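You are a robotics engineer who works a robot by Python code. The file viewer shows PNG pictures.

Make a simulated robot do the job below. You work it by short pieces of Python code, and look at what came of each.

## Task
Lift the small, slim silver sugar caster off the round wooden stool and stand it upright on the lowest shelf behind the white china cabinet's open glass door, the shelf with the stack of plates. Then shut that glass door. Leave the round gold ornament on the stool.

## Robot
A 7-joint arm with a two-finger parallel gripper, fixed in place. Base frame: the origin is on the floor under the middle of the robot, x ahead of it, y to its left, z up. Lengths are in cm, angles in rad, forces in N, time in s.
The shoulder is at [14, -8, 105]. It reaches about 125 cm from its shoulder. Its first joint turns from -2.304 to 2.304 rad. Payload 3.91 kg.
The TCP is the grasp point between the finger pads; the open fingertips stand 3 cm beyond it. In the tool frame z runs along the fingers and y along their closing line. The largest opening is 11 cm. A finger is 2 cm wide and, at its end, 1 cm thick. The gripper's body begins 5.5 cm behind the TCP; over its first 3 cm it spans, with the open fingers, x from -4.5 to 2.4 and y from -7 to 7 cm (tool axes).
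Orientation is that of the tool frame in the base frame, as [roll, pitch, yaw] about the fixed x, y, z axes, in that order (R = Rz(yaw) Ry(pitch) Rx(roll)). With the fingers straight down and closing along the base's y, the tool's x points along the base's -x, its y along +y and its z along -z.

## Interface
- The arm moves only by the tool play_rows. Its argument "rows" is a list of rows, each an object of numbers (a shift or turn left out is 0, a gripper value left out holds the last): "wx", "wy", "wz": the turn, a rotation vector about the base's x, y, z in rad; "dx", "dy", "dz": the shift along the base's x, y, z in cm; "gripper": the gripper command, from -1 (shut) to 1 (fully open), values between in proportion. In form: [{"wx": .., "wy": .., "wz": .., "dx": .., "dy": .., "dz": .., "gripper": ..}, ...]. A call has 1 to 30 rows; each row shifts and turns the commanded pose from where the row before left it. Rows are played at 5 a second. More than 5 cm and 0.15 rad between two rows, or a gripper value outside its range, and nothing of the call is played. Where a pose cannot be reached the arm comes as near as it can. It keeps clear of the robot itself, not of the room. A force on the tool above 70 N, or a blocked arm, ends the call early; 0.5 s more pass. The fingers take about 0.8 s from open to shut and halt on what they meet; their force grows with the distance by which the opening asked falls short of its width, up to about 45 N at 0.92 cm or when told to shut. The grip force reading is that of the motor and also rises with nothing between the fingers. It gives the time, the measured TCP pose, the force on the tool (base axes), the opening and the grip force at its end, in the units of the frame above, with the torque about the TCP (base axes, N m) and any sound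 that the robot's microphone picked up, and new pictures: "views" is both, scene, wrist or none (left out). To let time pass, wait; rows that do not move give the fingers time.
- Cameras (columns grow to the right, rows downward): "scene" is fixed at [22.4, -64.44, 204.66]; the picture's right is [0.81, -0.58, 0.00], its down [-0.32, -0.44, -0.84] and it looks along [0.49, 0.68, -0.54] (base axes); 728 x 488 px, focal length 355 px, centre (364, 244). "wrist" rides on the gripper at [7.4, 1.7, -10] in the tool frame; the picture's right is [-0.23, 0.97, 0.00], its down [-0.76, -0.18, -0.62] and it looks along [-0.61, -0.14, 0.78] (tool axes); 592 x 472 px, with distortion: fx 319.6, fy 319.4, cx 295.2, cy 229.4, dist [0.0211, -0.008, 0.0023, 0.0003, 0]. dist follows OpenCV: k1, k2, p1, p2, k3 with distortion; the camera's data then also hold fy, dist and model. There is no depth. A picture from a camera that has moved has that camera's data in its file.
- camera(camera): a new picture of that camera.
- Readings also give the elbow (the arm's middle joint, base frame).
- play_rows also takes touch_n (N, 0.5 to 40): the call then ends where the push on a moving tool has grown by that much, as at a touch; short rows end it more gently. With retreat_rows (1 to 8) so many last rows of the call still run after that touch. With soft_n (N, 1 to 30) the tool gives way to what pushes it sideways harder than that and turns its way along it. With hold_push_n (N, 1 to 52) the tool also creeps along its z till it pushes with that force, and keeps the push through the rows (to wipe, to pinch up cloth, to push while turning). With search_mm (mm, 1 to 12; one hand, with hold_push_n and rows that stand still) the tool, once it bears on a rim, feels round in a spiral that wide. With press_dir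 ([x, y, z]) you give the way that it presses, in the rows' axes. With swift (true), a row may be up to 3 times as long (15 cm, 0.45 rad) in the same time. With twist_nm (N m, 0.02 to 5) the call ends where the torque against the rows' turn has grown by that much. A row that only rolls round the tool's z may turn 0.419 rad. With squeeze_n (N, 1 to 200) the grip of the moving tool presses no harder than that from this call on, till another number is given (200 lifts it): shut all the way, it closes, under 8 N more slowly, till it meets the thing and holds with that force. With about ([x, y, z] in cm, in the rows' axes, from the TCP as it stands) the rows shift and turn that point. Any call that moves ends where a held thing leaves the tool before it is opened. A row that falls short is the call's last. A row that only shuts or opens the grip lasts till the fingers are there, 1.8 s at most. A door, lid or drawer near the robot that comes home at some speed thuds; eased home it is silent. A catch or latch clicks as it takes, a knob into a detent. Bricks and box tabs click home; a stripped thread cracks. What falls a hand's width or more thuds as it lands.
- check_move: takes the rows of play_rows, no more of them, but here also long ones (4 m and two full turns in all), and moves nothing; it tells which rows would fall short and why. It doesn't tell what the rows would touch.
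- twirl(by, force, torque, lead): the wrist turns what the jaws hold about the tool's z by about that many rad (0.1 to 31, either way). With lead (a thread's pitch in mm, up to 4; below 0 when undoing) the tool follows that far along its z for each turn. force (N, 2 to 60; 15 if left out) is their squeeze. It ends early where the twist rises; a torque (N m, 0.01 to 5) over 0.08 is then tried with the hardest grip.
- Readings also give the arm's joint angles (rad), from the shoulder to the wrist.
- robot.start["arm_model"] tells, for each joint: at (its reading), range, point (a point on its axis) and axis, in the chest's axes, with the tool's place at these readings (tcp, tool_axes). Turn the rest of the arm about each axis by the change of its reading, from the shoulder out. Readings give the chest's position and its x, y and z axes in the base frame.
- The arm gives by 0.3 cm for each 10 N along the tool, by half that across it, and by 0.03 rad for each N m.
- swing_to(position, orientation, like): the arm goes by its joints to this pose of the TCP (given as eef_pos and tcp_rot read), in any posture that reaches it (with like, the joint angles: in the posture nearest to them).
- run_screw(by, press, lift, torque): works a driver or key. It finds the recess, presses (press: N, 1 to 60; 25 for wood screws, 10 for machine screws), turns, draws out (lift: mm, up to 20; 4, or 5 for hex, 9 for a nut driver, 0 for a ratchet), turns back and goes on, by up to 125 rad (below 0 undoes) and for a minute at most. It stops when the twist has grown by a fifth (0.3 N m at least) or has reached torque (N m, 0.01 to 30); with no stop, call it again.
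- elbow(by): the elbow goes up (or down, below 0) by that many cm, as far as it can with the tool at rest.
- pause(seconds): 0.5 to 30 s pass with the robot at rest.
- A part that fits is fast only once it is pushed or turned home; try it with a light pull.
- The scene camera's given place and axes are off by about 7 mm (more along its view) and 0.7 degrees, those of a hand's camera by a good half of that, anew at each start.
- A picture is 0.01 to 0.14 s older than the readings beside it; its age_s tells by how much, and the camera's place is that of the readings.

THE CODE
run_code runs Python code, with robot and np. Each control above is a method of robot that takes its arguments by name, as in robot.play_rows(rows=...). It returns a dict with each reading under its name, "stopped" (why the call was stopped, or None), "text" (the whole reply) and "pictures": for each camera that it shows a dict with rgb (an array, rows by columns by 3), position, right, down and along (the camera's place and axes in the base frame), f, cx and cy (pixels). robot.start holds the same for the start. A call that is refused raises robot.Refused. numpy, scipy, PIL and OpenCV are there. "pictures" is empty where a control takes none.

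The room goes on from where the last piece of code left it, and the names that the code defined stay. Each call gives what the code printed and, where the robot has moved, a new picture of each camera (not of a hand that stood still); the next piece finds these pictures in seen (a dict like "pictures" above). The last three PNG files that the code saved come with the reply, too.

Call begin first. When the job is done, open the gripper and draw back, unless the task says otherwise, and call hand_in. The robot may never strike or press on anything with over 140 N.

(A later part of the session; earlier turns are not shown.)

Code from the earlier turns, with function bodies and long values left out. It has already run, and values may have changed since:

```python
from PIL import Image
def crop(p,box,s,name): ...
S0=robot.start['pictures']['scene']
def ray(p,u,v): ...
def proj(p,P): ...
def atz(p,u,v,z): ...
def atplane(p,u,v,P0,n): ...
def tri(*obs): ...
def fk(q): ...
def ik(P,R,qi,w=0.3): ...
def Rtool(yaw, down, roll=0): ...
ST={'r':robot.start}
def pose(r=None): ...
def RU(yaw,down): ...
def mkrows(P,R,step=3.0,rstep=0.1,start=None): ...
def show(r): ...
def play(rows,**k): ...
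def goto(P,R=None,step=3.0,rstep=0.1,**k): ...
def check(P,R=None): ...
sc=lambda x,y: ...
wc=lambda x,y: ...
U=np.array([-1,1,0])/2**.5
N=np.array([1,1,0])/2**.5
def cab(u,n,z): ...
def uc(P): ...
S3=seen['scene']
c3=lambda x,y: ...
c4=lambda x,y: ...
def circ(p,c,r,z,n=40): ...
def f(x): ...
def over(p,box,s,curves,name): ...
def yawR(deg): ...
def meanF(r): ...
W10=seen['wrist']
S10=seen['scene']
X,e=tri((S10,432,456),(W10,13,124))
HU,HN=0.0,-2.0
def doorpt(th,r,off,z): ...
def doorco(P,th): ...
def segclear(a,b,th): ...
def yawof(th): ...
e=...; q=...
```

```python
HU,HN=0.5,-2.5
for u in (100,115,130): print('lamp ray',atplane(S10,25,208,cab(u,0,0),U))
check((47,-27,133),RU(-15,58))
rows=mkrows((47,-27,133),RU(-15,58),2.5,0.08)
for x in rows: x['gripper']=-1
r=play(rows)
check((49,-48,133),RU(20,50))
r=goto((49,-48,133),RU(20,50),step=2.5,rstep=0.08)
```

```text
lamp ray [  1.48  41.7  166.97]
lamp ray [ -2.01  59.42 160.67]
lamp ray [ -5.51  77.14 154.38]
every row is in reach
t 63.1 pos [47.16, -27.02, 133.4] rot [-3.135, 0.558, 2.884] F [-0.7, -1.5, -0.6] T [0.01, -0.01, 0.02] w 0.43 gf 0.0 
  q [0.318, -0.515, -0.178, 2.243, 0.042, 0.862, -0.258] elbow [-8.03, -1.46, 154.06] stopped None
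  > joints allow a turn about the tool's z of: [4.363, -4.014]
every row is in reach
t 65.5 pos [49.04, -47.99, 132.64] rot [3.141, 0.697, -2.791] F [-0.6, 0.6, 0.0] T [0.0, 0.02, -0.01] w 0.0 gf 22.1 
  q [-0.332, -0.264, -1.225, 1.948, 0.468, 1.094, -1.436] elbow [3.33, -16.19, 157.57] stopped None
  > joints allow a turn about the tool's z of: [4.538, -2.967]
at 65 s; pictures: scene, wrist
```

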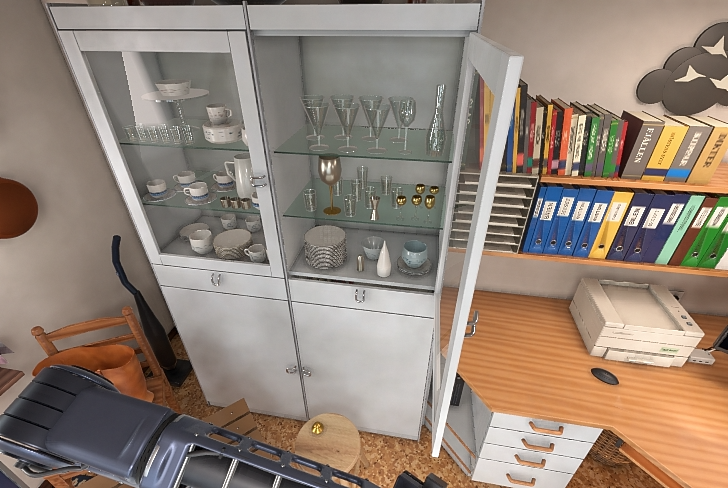

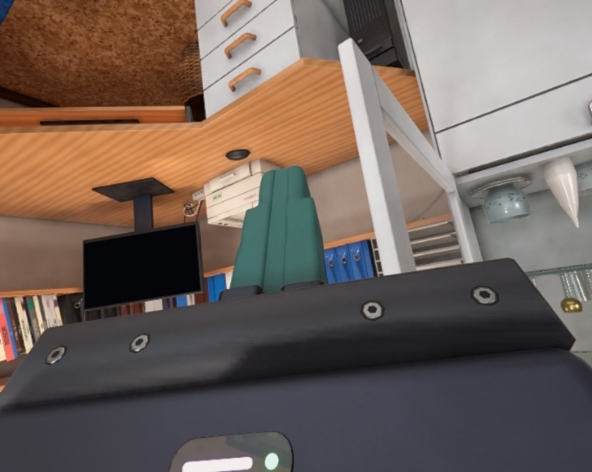

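```python
W11=seen['wrist']
X,e=tri((W11,351,37),(W10,13,124));print('bottom tip inner',uc(X),e, uc(atz(W11,338,43,X[2])))
R=RU(68,32); P=doorpt(0,60,7,131)-3*R[:,2]; print(P)
check(P,R)
r=goto((60,-51,133),RU(50,40),step=2,rstep=0.07)
r=goto(P,R,step=1.5,rstep=0.06)
```

```text
bottom tip inner [  1.33 -65.94 110.32] [0.16, 0.16] [ -0.19 -66.03 110.32]
[ 69.95 -41.85 132.59]
every row is in reach
t 67.6 pos [59.92, -51.03, 133.22] rot [3.137, 0.874, -2.273] F [0.2, 0.1, 1.1] T [0.0, -0.01, -0.04] w 0.0 gf 21.5 
  q [-1.208, -0.529, -1.806, 1.639, 0.37, 1.332, -1.6] elbow [7.65, -35.87, 150.98] stopped None
  > joints allow a turn about the tool's z of: [4.887, -2.269]
t 70.1 pos [69.78, -41.72, 132.69] rot [-3.14, 1.013, -1.955] F [0.2, 0.0, -0.9] T [0.04, -0.03, 0.01] w 0.0 gf 21.5 
  q [-1.489, -0.674, -1.791, 1.574, 0.365, 1.384, -1.621] elbow [15.47, -43.22, 146.39] stopped None
  > joints allow a turn about the tool's z of: [4.887, -2.094]
at 70 s; pictures: scene, wrist
```

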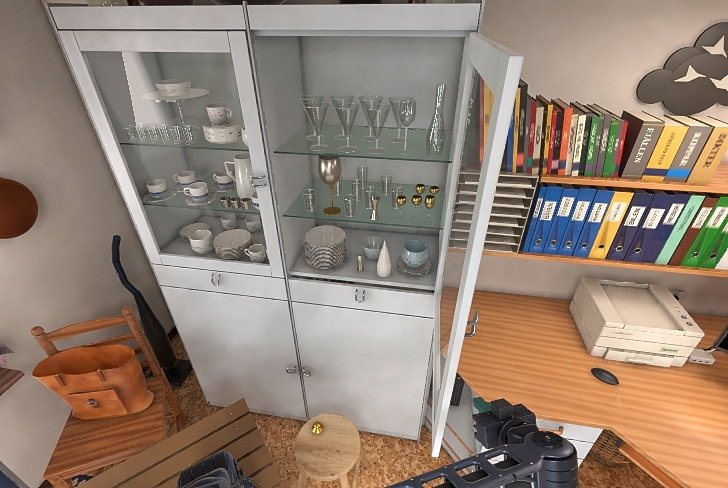

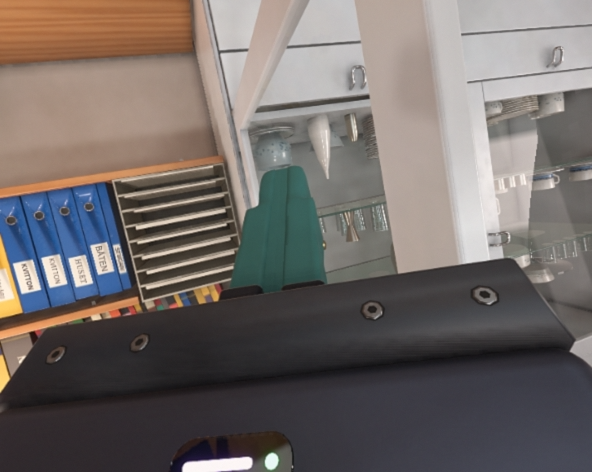

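```python
W12=seen['wrist']
print(uc(atplane(W12,371,100,cab(-0.3,0,0),U)),uc(atplane(W12,437,100,cab(-0.3,0,0),U)))
def yawof(th): return np.interp(th,[0,25,50,70,90],[68,72,68,56,45])
def arcpose(th,off=2.0,rr=60.2,z=131):
    R=RU(yawof(th),32); return doorpt(th,rr,off,z)-3*R[:,2],R
def pathrows(poses):
    cur=pose();rows=[]
    for P,R in poses:
        rows+=mkrows(P,R,4,0.12,start=cur);cur=(P,R)
    return rows
r=goto(*arcpose(0,2.6),step=0.6,touch_n=4)
rows=pathrows([arcpose(t) for t in np.r_[np.arange(0,3,0.4),np.arange(3.2,15.1,0.6)]])
print(len(rows))
r=play(rows,touch_n=15)
```

```text
[ -0.3  -60.22 127.22] [ -0.3  -65.28 128.91]
t 72.2 pos [66.84, -38.77, 132.33] rot [-3.138, 1.013, -1.957] F [0.3, 0.0, 0.0] T [0.0, 0.02, 0.01] w 0.0 gf 22.0 
  q [-1.391, -0.625, -1.726, 1.684, 0.408, 1.349, -1.653] elbow [12.62, -40.61, 148.58] stopped None
  > joints allow a turn about the tool's z of: [4.887, -2.269]
28
t 79.3 pos [56.57, -26.68, 132.88] rot [-3.14, 1.004, -1.908] F [-0.3, 0.0, -0.6] T [-0.03, -0.01, 0.0] w 0.0 gf 21.6 
  q [-0.96, -0.51, -1.332, 2.0, 0.531, 1.311, -1.721] elbow [3.14, -31.22, 152.68] stopped None
  > joints allow a turn about the tool's z of: [5.061, -2.443]
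at 79 s; pictures: scene, wrist
```

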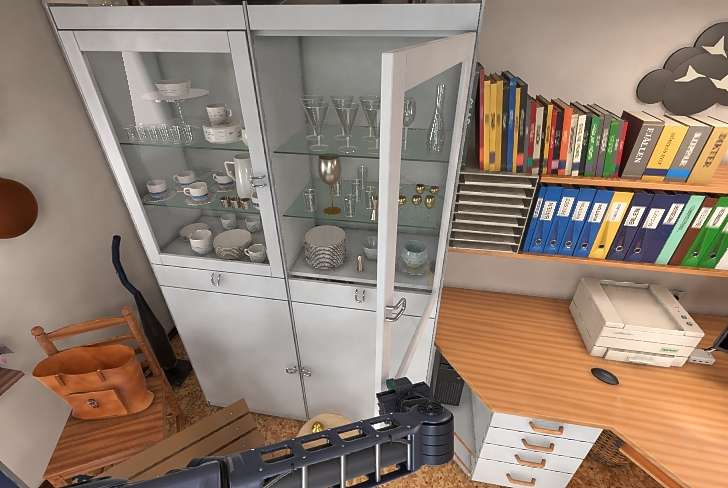

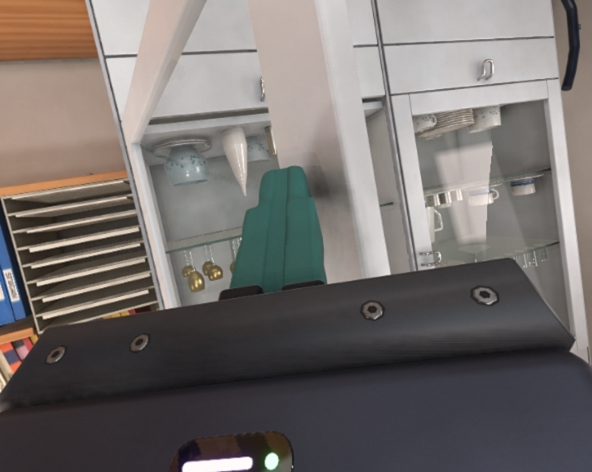

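```python
ps=[arcpose(t) for t in np.arange(16,45.1,1.0)]
print(robot.check_move(rows=[{a:float(b) for a,b in x.items()} for x in pathrows(ps)][:30])['text'])
r=play(pathrows(ps),touch_n=15)
```

```text
every row is in reach
t 92.5 pos [47.4, 3.21, 132.44] rot [3.139, 1.021, -1.943] F [0.5, -0.1, -0.2] T [0.01, 0.01, 0.03] w 0.0 gf 21.4 
  q [-0.681, -0.613, -0.524, 2.388, 0.763, 0.853, -1.435] elbow [-6.2, -27.46, 151.14] stopped None
  > joints allow a turn about the tool's z of: [4.712, -3.316]
at 92 s; pictures: scene, wrist
```

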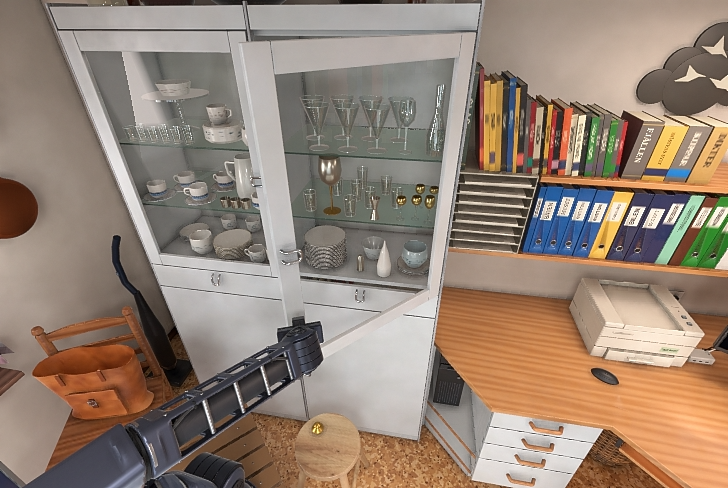

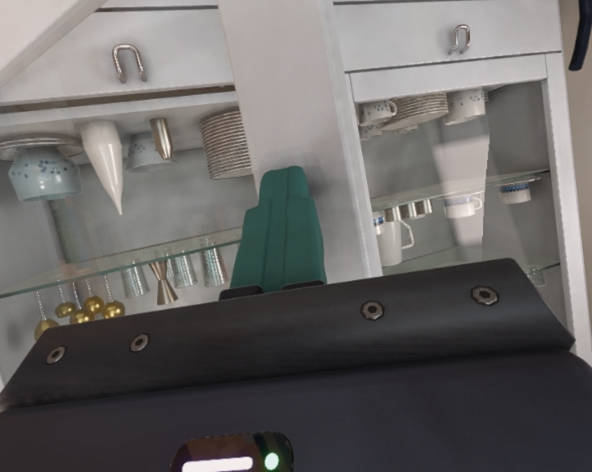

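```python
ps=[arcpose(t,rr=60.5) for t in np.arange(46,80.1,1.2)]
print(robot.check_move(rows=[{a:float(b) for a,b in x.items()} for x in pathrows(ps)][:30])['text'])
r=play(pathrows(ps),touch_n=12)
```

```text
every row is in reach
t 107.8 pos [55.6, 38.86, 132.69] rot [3.131, 1.007, -2.265] F [-0.2, -0.2, -0.1] T [-0.02, -0.04, -0.02] w 0.0 gf 22.3 
  q [-0.468, -0.129, 0.325, 2.105, 0.62, 0.185, -0.625] elbow [10.96, -8.02, 159.34] stopped None
  > joints allow a turn about the tool's z of: [4.189, -4.014]
at 108 s; pictures: scene, wrist
```

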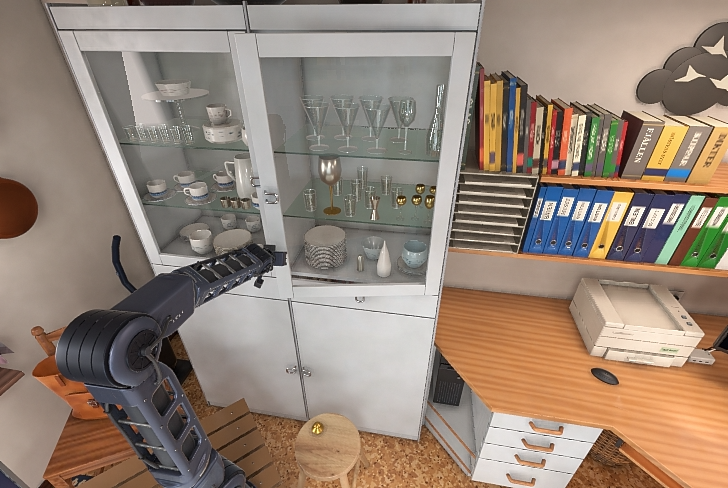

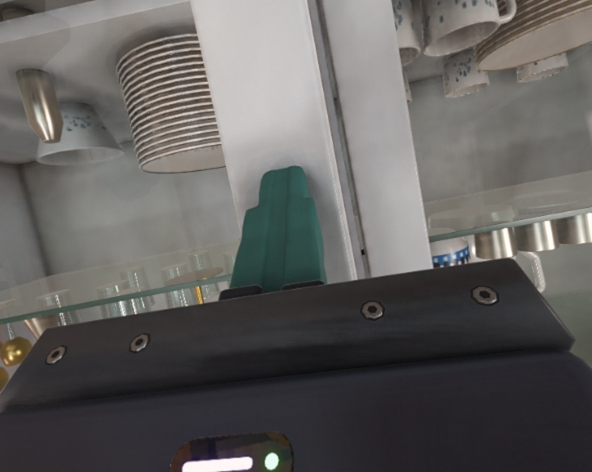

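```python
r=play(pathrows([arcpose(t,rr=60.5) for t in np.arange(80.2,86.1,0.4)]),touch_n=8)
if not r['stopped']:
    r=play([dict(dx=0.2*N[0],dy=0.2*N[1])]*30,touch_n=8)
p,R=pose();print('tip',uc(p+3*R[:,2]))
r=robot.pause(seconds=0.8);ST['r']=r;show(r)
```

```text
t 111.3 pos [59.85, 44.03, 132.5] rot [-3.134, 1.013, -2.309] F [-0.5, -1.2, 0.1] T [0.0, 0.0, 0.03] w 0.0 gf 21.8 
  q [-0.124, -0.002, 0.733, 1.986, -0.183, 0.147, 0.195] elbow [16.77, -4.38, 159.14] stopped None
  > joints allow a turn about the tool's z of: [2.793, -3.316]
t 118.1 pos [63.55, 47.93, 132.48] rot [-3.134, 1.013, -2.305] F [0.0, 0.7, 0.2] T [-0.01, -0.01, -0.02] w 0.0 gf 21.5 
  q [-0.23, 0.122, 0.675, 1.873, -0.595, 0.188, 0.559] elbow [23.09, -2.99, 158.24] stopped stopped in row 30: the force on the tool changed by as much as was asked; the commanded pose now lies on the row's line, as far along as the tool got
  > joints allow a turn about the tool's z of: [4.014, -4.189]
  > heard: click
  > stopped in row 30: the force on the tool changed by as much as was asked; the commanded pose now lies on the row's line, as far along as the tool got
tip [ 60.62  -3.34 130.89]
t 118.9 pos [63.69, 47.78, 132.54] rot [-3.134, 1.013, -2.307] F [0.3, -0.3, 0.2] T [-0.02, 0.01, 0.01] w 0.0 gf 22.1 
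  q [-0.227, 0.122, 0.677, 1.873, -0.592, 0.187, 0.555] elbow [23.09, -2.99, 158.24] stopped None
  > mean force: [-0.55, -0.25, 0.29]
at 119 s; pictures: scene, wrist
```

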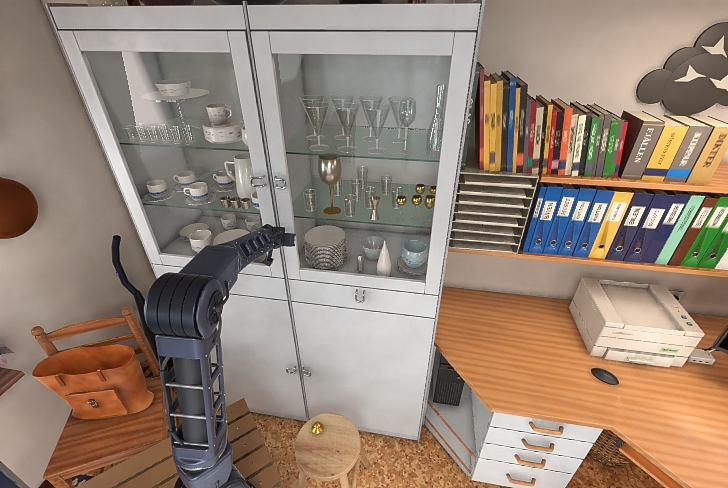

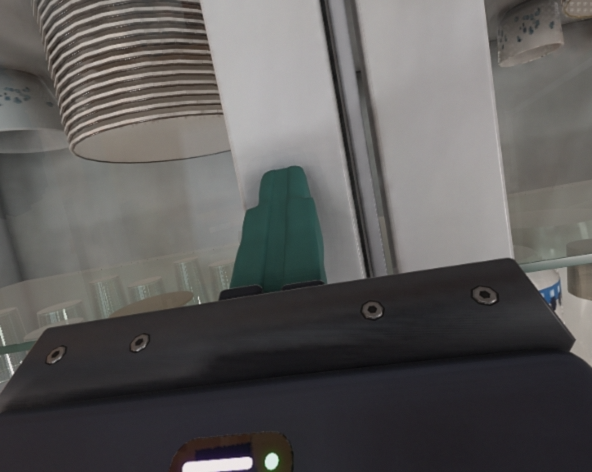

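```python
p,R=pose()
r=goto(p-6*N,None,step=1)
rows=mkrows(cab(45,-22,130),RU(35,50),2,0.06)
for x in rows: x['gripper']=1
r=play(rows)
r=robot.pause(seconds=3);ST['r']=r
S=robot.camera(camera='scene')['pictures']['scene'];W=robot.camera(camera='wrist')['pictures']['wrist']
crop(S,(200,0,500,330),3,'a.png')
Image.fromarray(W['rgb'][::-1,::-1]).resize((1184,944),Image.LANCZOS).save('b.png')
a=Image.fromarray(S0['rgb']).crop((280,400,380,488)).resize((500,440),Image.LANCZOS);b=Image.fromarray(S['rgb']).crop((280,400,380,488)).resize((500,440),Image.LANCZOS)
Image.fromarray(np.hstack([a,b])).save('c.png')
```

```text
t 120.5 pos [59.52, 43.74, 132.57] rot [-3.134, 1.013, -2.307] F [0.3, -0.6, 0.5] T [0.0, -0.01, -0.01] w 0.0 gf 22.0 
  q [-0.04, -0.014, 0.812, 1.995, -0.108, 0.143, 0.126] elbow [16.1, -4.68, 159.12] stopped None
  > joints allow a turn about the tool's z of: [4.189, -3.142]
t 123.1 pos [63.25, 25.42, 129.93] rot [-3.141, 0.703, -2.535] F [-0.2, 0.2, 0.0] T [-0.02, 0.02, 0.0] w 10.99 gf 0.0 
  q [-0.023, -0.14, 0.515, 2.061, 0.208, 0.506, -0.194] elbow [10.37, -5.82, 159.33] stopped None
  > joints allow a turn about the tool's z of: [4.014, -2.967]
at 126 s; pictures: scene, wrist, a.png, b.png, c.png
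```

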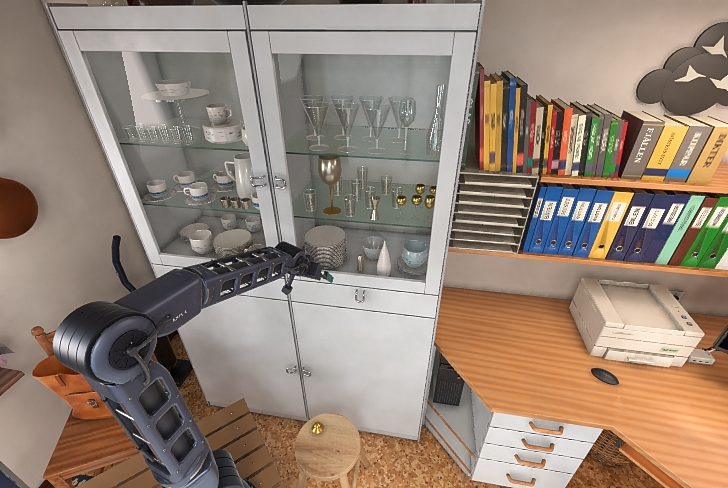

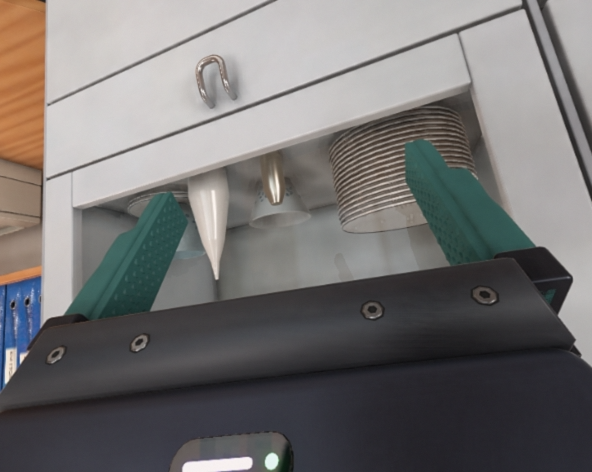

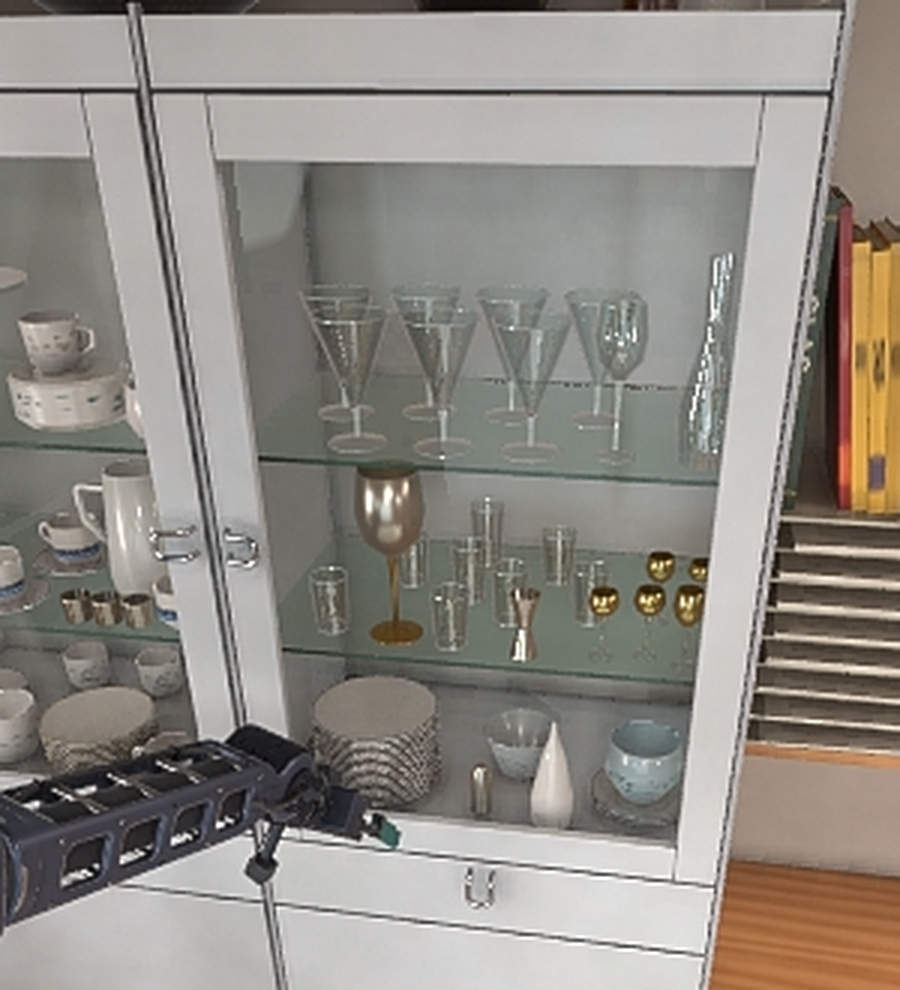

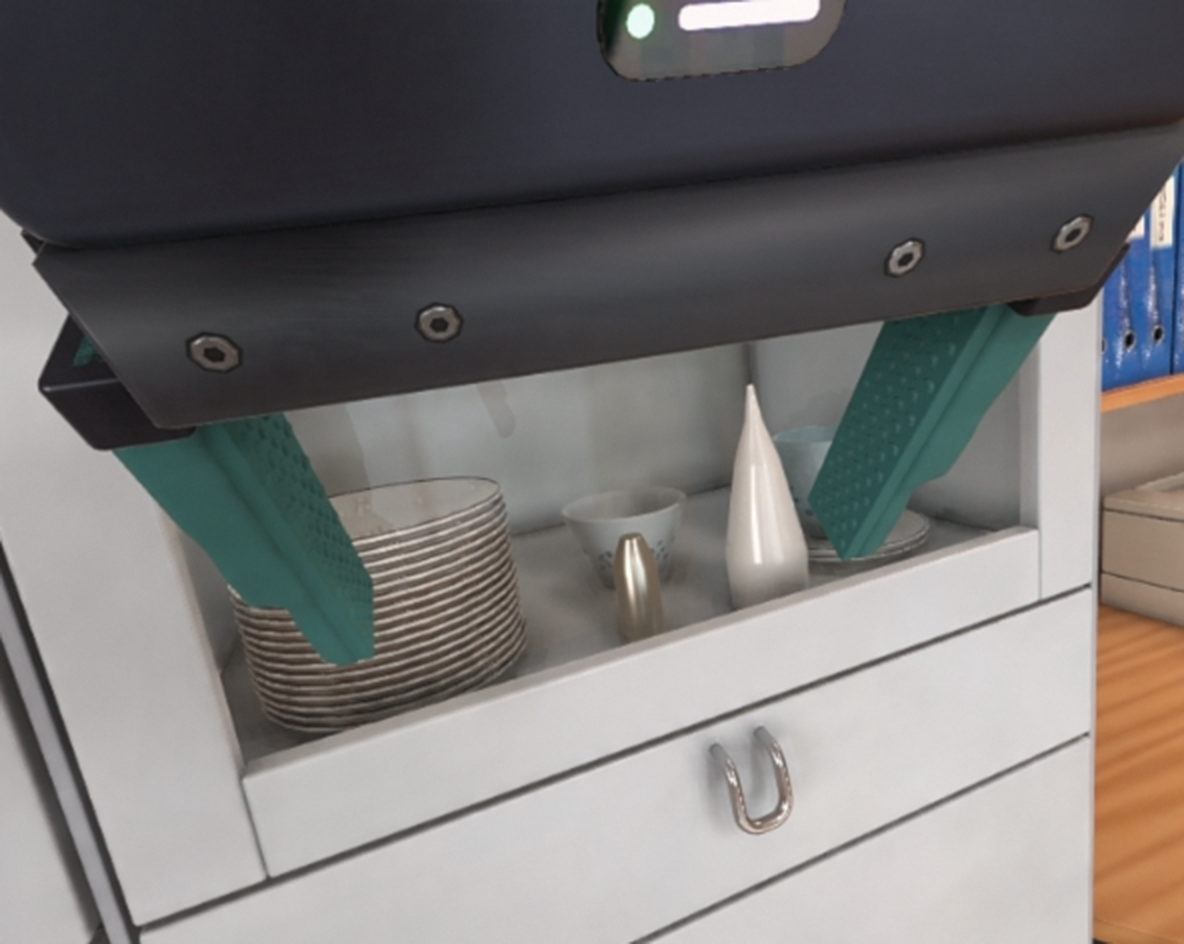

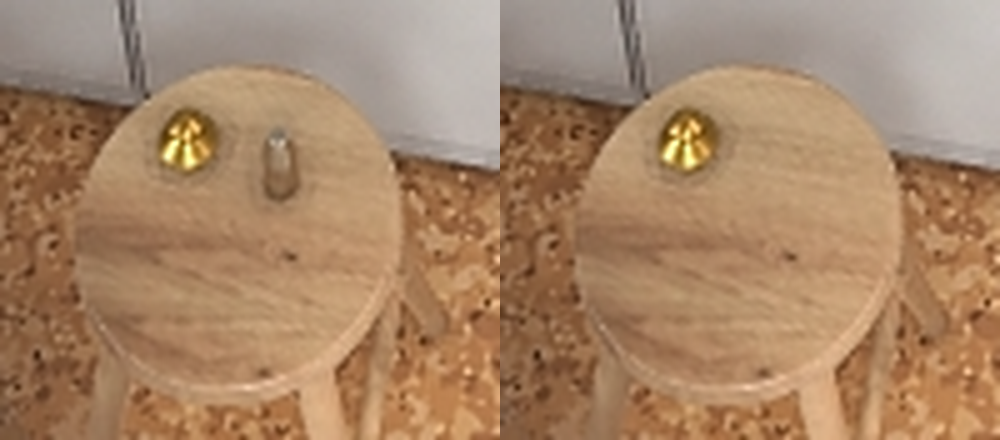

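Request:
hand_in()

```text
Handed in.
```

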